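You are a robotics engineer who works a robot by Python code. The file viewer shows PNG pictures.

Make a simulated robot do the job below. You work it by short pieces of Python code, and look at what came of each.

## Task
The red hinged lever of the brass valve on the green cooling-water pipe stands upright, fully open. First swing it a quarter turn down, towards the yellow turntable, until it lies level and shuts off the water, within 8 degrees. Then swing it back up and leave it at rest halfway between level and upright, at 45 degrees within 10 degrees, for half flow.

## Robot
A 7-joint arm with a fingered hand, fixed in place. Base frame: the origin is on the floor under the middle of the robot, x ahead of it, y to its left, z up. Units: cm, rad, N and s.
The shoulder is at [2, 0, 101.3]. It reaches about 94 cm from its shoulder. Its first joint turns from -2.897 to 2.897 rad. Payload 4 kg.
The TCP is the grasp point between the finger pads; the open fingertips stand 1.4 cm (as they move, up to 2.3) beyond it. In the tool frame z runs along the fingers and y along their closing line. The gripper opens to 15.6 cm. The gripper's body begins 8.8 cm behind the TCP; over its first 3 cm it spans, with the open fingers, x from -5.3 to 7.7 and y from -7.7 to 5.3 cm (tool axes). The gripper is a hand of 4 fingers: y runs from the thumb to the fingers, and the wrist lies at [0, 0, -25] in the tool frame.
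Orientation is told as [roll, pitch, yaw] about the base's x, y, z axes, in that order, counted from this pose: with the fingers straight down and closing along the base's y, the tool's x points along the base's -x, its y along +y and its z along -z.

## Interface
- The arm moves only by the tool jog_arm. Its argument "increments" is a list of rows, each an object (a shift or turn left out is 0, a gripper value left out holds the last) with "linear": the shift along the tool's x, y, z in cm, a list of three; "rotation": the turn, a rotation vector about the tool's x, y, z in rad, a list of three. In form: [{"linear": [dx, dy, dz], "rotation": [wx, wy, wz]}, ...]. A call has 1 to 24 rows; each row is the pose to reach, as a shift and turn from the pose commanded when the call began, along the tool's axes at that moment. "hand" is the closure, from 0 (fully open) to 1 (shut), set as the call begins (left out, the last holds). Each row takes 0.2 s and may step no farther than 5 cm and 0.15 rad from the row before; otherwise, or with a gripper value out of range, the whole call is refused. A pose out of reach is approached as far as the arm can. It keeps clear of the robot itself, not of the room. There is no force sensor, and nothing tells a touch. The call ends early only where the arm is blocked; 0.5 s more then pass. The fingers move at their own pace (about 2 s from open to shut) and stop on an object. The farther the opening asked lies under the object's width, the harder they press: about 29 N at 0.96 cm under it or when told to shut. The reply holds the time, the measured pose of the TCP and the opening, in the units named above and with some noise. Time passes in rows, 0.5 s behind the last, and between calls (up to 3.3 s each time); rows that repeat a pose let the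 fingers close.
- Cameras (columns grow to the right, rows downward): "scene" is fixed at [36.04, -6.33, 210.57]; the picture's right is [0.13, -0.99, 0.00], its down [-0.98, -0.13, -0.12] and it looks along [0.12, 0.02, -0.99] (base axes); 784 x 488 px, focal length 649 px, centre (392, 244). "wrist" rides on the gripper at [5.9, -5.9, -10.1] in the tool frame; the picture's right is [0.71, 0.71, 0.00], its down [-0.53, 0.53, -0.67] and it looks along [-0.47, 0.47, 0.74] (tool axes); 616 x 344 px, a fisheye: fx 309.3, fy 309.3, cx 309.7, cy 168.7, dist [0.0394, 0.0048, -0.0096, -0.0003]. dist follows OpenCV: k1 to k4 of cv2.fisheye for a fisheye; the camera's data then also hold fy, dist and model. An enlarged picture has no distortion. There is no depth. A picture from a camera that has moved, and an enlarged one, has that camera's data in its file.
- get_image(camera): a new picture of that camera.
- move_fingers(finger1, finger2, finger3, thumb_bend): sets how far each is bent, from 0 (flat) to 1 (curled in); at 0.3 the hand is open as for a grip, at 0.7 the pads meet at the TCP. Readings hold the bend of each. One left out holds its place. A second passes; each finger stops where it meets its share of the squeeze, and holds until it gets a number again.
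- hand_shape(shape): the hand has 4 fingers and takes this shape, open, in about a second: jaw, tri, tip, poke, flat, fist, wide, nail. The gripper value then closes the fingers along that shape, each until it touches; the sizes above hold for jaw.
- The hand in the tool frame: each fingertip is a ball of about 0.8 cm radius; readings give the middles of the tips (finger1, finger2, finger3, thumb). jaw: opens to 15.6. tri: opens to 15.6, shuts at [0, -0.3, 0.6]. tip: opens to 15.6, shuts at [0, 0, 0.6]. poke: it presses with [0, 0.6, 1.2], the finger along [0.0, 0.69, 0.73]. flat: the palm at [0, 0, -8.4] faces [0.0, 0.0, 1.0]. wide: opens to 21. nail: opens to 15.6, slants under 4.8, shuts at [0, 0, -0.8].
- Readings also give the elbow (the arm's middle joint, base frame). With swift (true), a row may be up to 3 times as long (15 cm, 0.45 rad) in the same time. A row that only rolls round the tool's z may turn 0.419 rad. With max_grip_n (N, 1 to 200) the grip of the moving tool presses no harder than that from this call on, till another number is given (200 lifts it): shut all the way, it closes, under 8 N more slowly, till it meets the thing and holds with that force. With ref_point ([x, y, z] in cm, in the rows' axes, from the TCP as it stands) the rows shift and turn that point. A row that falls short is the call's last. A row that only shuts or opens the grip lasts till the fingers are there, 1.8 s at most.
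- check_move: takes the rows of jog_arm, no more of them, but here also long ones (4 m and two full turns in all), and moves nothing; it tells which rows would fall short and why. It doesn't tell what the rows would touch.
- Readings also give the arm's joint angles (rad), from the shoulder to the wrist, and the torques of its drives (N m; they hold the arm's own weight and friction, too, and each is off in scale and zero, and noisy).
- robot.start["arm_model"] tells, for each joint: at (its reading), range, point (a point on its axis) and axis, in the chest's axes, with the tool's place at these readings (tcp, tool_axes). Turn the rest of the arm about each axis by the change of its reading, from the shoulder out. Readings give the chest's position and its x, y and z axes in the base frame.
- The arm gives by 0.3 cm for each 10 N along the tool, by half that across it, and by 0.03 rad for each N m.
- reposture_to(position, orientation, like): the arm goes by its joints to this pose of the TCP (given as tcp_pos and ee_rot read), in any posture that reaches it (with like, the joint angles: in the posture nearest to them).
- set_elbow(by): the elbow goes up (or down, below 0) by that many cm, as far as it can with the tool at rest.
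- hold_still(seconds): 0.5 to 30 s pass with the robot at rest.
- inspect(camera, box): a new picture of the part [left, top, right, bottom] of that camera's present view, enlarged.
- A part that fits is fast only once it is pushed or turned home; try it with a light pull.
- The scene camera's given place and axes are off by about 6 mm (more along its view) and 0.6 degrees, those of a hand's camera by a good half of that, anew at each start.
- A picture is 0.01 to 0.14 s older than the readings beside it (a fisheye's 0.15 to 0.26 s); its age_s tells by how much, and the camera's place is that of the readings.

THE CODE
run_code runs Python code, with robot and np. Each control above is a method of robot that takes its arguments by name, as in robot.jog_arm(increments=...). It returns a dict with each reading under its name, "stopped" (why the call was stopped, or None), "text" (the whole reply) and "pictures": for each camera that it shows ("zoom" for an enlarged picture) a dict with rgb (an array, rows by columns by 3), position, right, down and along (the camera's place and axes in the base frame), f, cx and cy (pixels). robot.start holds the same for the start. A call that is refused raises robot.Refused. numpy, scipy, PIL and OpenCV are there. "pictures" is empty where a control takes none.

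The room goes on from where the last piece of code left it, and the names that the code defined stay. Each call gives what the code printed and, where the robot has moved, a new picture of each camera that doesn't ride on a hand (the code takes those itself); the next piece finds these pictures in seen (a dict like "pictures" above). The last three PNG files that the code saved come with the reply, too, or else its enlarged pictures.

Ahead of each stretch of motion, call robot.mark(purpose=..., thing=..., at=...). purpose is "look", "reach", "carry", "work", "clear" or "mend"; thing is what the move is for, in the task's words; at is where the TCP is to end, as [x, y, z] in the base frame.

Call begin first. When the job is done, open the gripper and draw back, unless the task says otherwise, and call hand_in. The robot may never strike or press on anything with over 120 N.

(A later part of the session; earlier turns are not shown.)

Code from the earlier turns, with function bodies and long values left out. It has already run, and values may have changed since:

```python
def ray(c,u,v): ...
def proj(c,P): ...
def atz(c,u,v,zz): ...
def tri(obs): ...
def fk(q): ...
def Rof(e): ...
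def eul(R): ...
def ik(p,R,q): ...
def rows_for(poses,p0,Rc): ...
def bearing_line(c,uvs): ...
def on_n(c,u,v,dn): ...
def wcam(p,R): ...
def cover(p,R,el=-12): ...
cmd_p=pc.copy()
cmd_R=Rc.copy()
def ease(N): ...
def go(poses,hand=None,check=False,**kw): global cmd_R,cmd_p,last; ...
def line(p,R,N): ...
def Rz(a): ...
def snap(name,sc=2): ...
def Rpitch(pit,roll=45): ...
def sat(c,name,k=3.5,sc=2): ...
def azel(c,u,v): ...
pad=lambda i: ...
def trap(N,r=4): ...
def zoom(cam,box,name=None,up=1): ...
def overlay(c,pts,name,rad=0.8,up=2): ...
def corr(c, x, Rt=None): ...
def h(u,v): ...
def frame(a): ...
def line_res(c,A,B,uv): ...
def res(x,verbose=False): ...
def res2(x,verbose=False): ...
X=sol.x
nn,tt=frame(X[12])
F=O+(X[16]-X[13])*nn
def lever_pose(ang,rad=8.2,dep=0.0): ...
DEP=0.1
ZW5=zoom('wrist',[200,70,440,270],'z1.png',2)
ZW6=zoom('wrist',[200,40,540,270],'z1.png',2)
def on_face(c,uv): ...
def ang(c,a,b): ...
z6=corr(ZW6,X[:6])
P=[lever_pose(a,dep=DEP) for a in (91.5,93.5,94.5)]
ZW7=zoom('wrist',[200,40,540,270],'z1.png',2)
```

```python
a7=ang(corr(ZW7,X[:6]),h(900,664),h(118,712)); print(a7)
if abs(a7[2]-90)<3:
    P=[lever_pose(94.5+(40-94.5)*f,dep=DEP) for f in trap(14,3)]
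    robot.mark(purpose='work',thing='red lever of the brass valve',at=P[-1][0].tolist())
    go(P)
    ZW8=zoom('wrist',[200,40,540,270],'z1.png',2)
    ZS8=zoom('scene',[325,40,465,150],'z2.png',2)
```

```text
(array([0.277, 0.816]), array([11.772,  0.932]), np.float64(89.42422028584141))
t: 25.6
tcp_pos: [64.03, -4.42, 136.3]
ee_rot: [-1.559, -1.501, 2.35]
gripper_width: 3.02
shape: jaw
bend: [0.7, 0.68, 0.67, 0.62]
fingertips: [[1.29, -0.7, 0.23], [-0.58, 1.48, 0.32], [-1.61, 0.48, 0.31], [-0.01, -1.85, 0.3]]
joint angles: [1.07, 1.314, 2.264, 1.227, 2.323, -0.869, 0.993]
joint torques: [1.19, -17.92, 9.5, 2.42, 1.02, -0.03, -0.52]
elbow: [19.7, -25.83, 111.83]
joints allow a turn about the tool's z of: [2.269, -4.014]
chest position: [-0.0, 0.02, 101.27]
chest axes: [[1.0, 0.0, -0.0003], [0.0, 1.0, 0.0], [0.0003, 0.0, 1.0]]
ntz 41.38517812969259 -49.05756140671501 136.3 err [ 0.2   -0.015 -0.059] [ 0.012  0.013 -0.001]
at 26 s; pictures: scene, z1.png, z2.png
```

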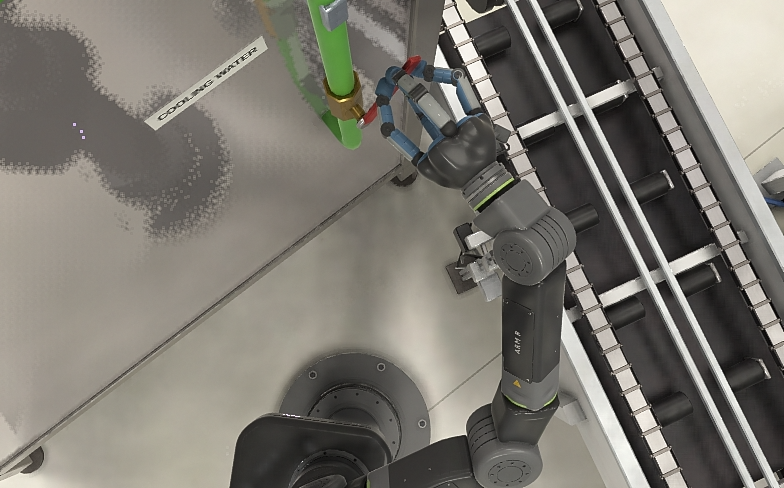

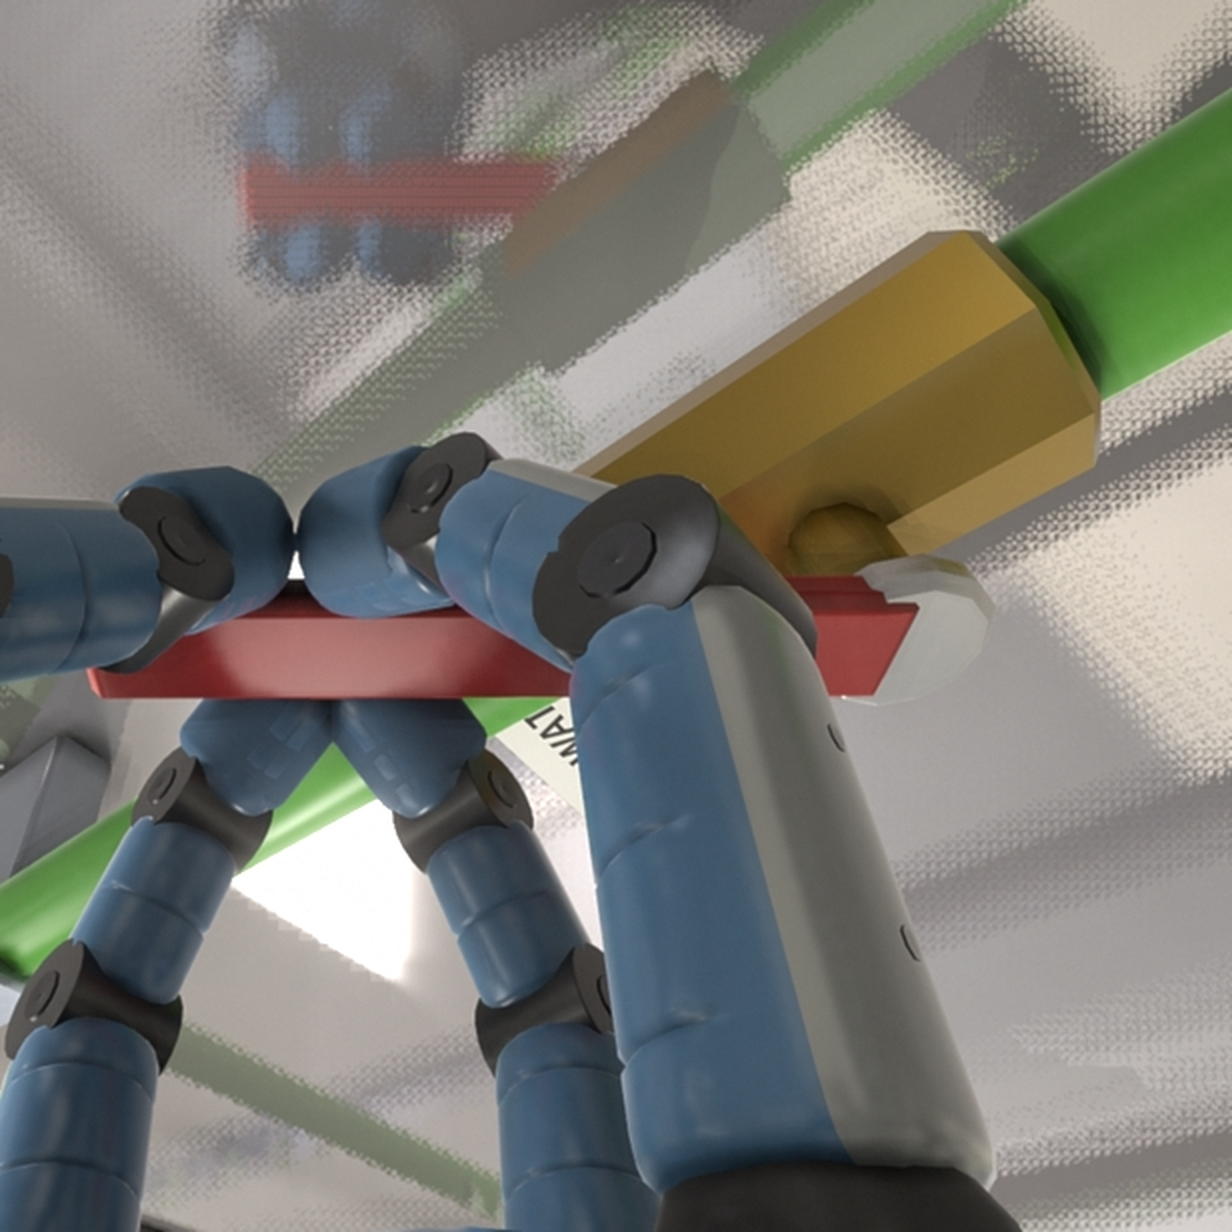

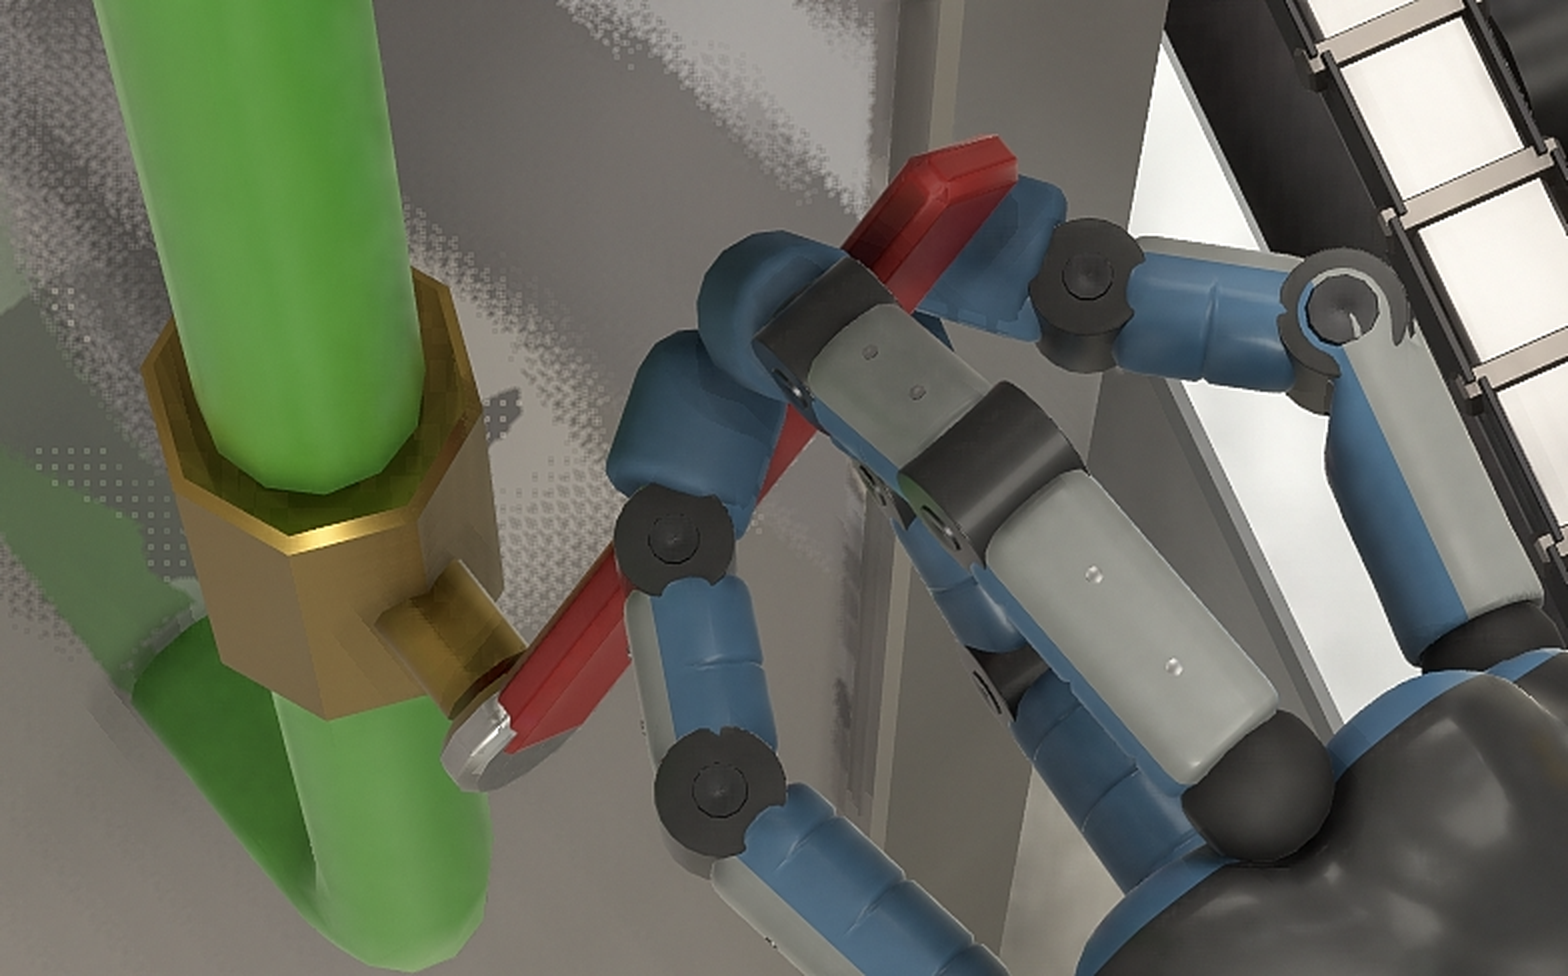

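```python
a8=ang(corr(ZW8,X[:6]),h(874,694),h(106,696)); print(a8)
if abs(a8[2]-45)<6:
    pe=cmd_p-14*nn
    robot.mark(purpose='clear',thing='red lever of the brass valve',at=pe.tolist())
    go([(cmd_p,cmd_R)],hand=0.55)
    go(line(pe,cmd_R,8),hand=0.0)
    W9=snap('w9.png')
    ZW9=zoom('wrist',[220,0,420,140],'z1.png',2)
    ZS9=zoom('scene',[325,45,435,135],'z2.png',2)
```

```text
(array([-0.502,  0.669]), array([6.859, 9.392]), np.float64(40.156235107170566))
t: 27.2
tcp_pos: [63.77, -4.44, 136.33]
ee_rot: [-1.555, -1.483, 2.349]
gripper_width: 7.09
shape: jaw
bend: [0.52, 0.52, 0.52, 0.52]
fingertips: [[4.25, -0.03, 0.59], [0.05, 4.38, 0.58], [-4.31, 0.01, 0.59], [-0.02, -4.25, 0.59]]
joint angles: [1.075, 1.316, 2.269, 1.236, 2.321, -0.871, 0.983]
joint torques: [0.97, -16.24, 7.35, 0.57, 0.5, 0.75, 0.0]
elbow: [19.38, -25.67, 111.96]
joints allow a turn about the tool's z of: [2.269, -4.014]
chest position: [-0.03, 0.02, 101.27]
chest axes: [[1.0, 0.0, 0.0], [0.0, 1.0, 0.0], [0.0, 0.0, 1.0]]
ntz 41.189878276623325 -48.88476682522843 136.33 err [-0.06  -0.035 -0.029] [-0.001  0.001  0.002]
t: 29.2
tcp_pos: [53.96, -14.2, 136.28]
ee_rot: [-1.56, -1.483, 2.353]
gripper_width: 15.6
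shape: jaw
bend: [0.29, 0.3, 0.3, 0.3]
fingertips: [[8.6, 0.06, 0.75], [-0.02, 8.63, 0.61], [-8.63, -0.01, 0.55], [-0.01, -8.78, 0.61]]
joint angles: [1.328, 1.419, 2.412, 1.347, 2.403, -1.049, 0.963]
joint torques: [0.36, -16.12, 6.92, 1.04, 0.65, 0.7, -0.08]
elbow: [11.99, -30.43, 109.0]
joints allow a turn about the tool's z of: [2.269, -4.014]
chest position: [-0.03, 0.02, 101.27]
chest axes: [[1.0, 0.0, 0.0], [0.0, 1.0, 0.0], [0.0, 0.0, 1.0]]
ntz 27.354061075884 -48.63205673891253 136.28 err [-0.033  0.166 -0.079] [-0.001  0.     0.001]
at 29 s; pictures: scene, w9.png, z1.png, z2.png
```

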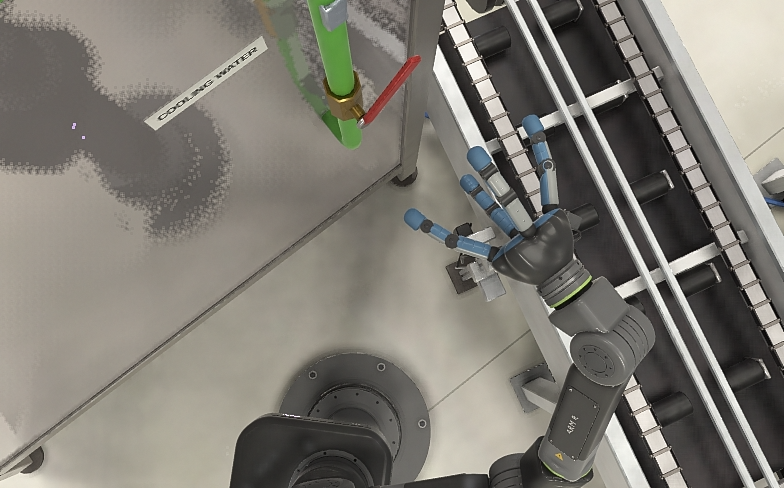

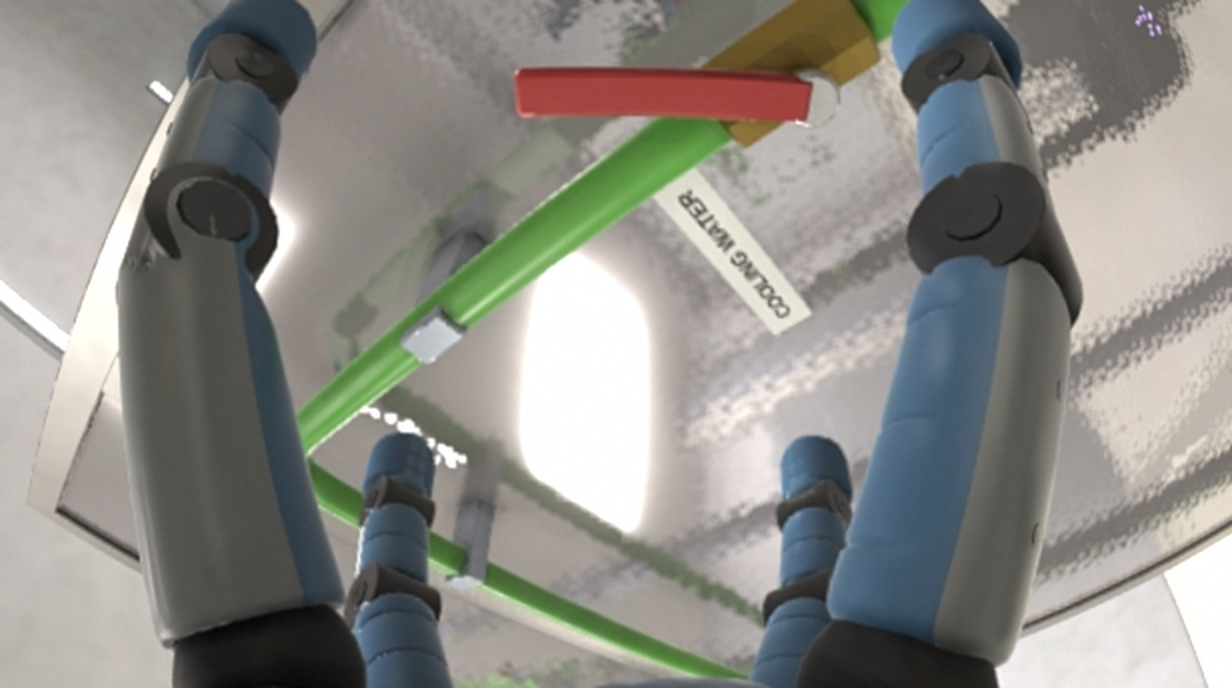

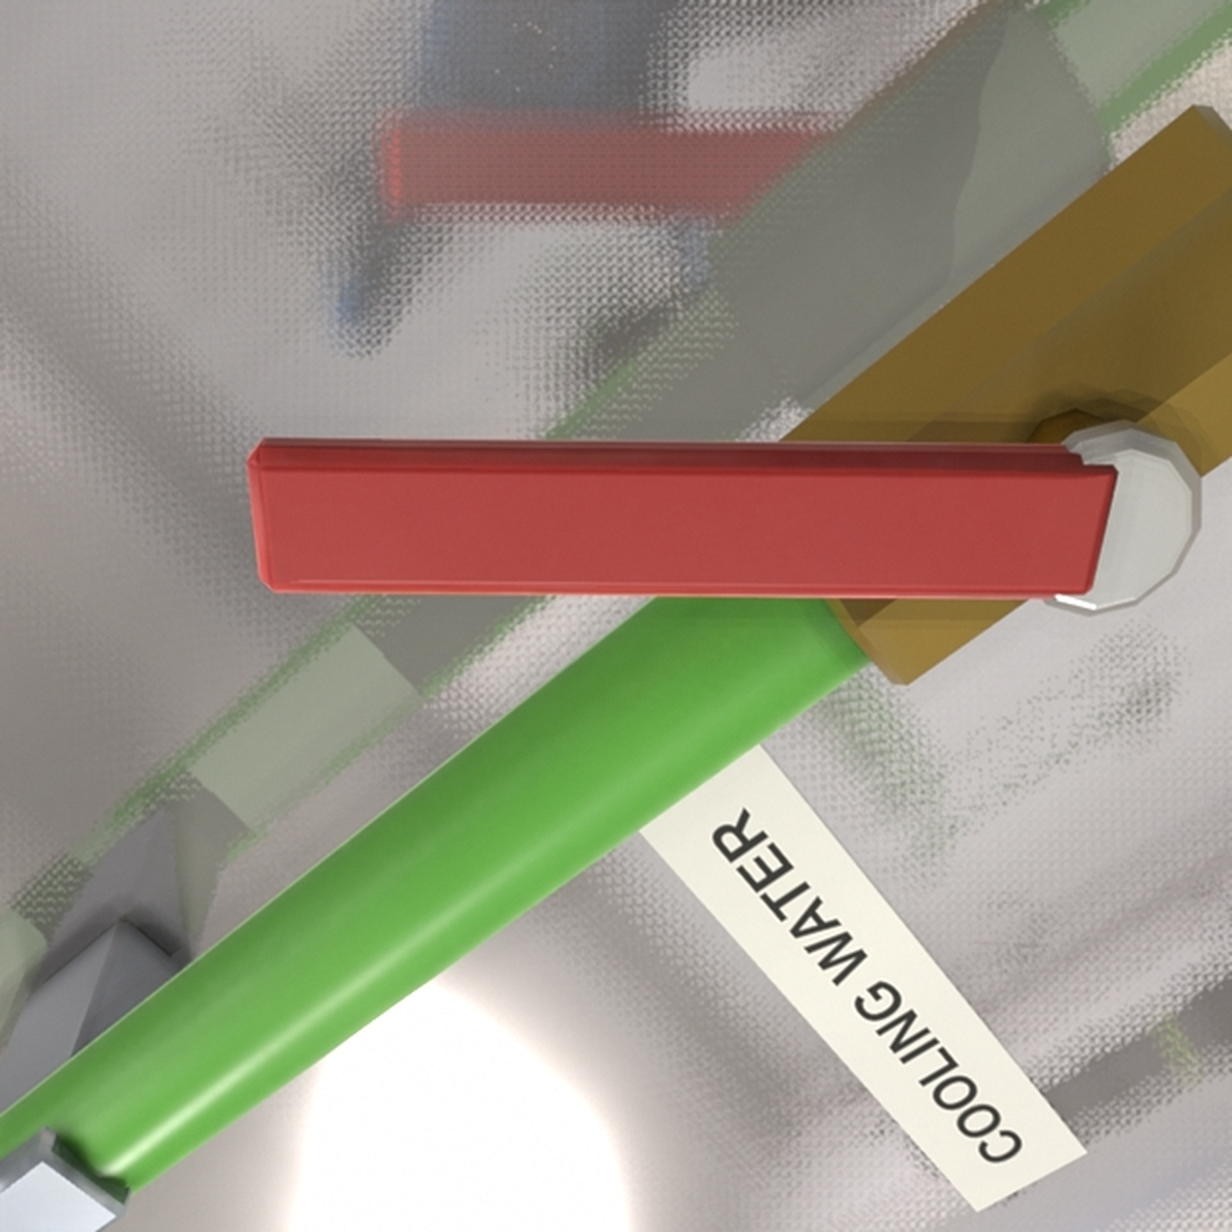

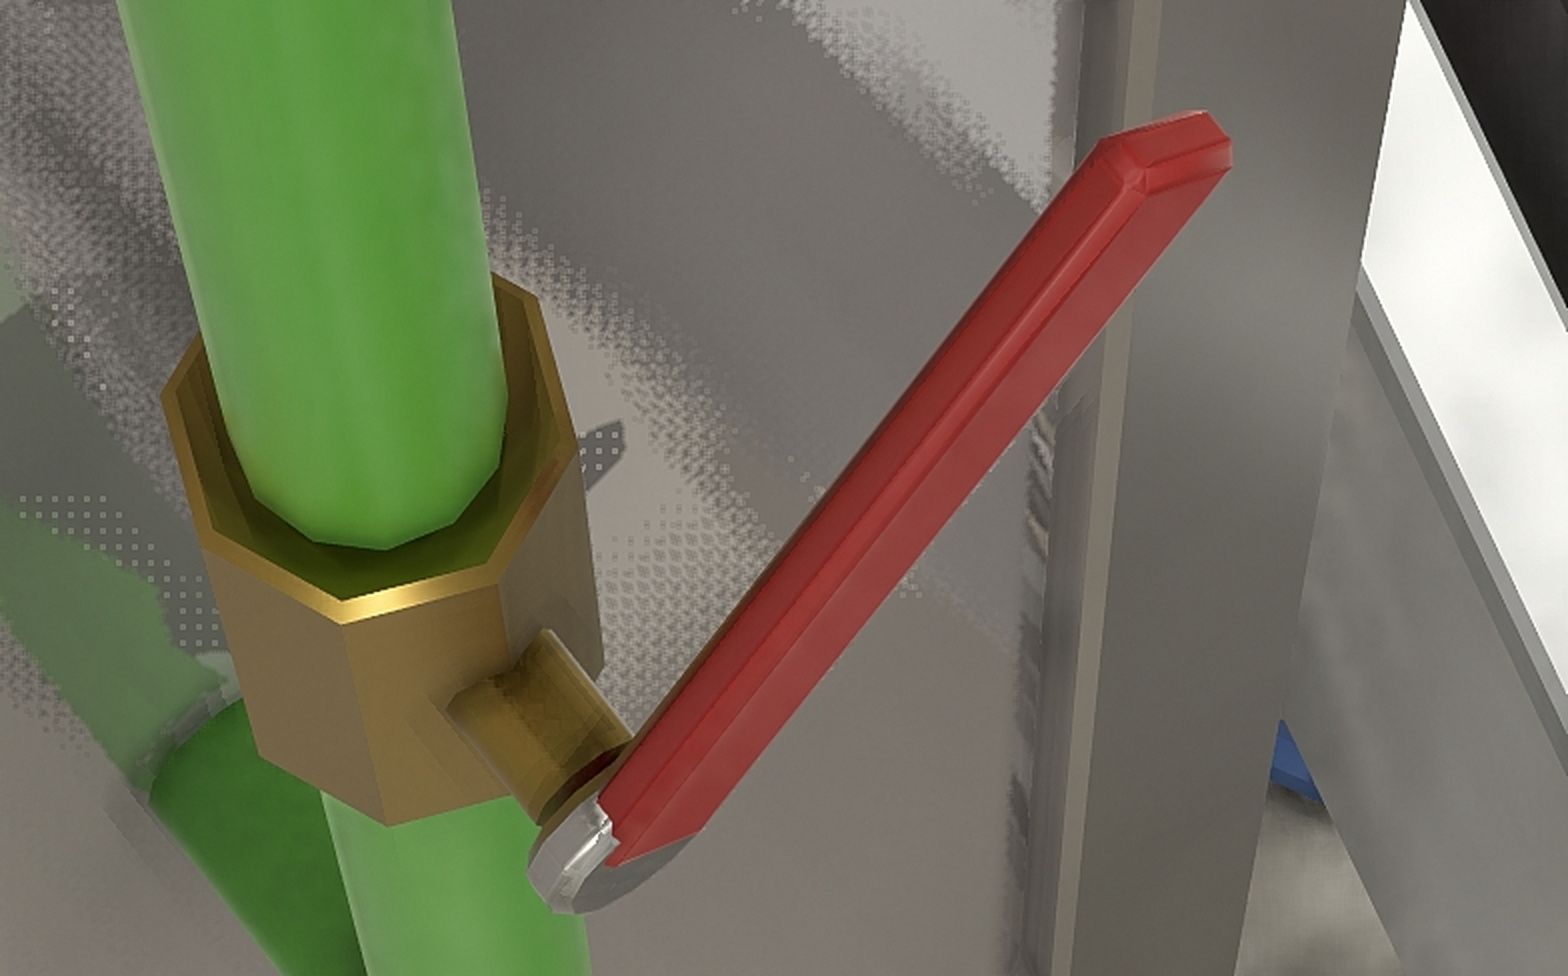

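```python
z9=corr(ZW9,X[:6]); s9=corr(ZS9,X[6:12])
print('wrist',ang(z9,h(1090,588),h(274,581)),ang(z9,h(1112,474),h(266,467)))
print('scene',ang(s9,h(620,865),h(1146,196)),ang(s9,h(698,831),h(1231,170)))
print('label level check',ang(z9,h(1086,1151),h(762,745))[2])
```

```text
wrist (array([-0.813,  0.508]), array([6.755, 9.525]), np.float64(40.00549413730695)) (array([ 0.434, -0.47 ]), array([7.931, 8.471]), np.float64(39.97851261035379))
scene (array([-0.417,  0.482]), array([6.918, 9.134]), np.float64(40.29151419578706)) (array([ 0.698, -0.433]), array([8.122, 8.013]), np.float64(41.316548551539064))
label level check 89.93101697215448
at 29 s; pictures: none, as the robot has not moved
```

Request:
hand_in()

```text
Handed in.
```

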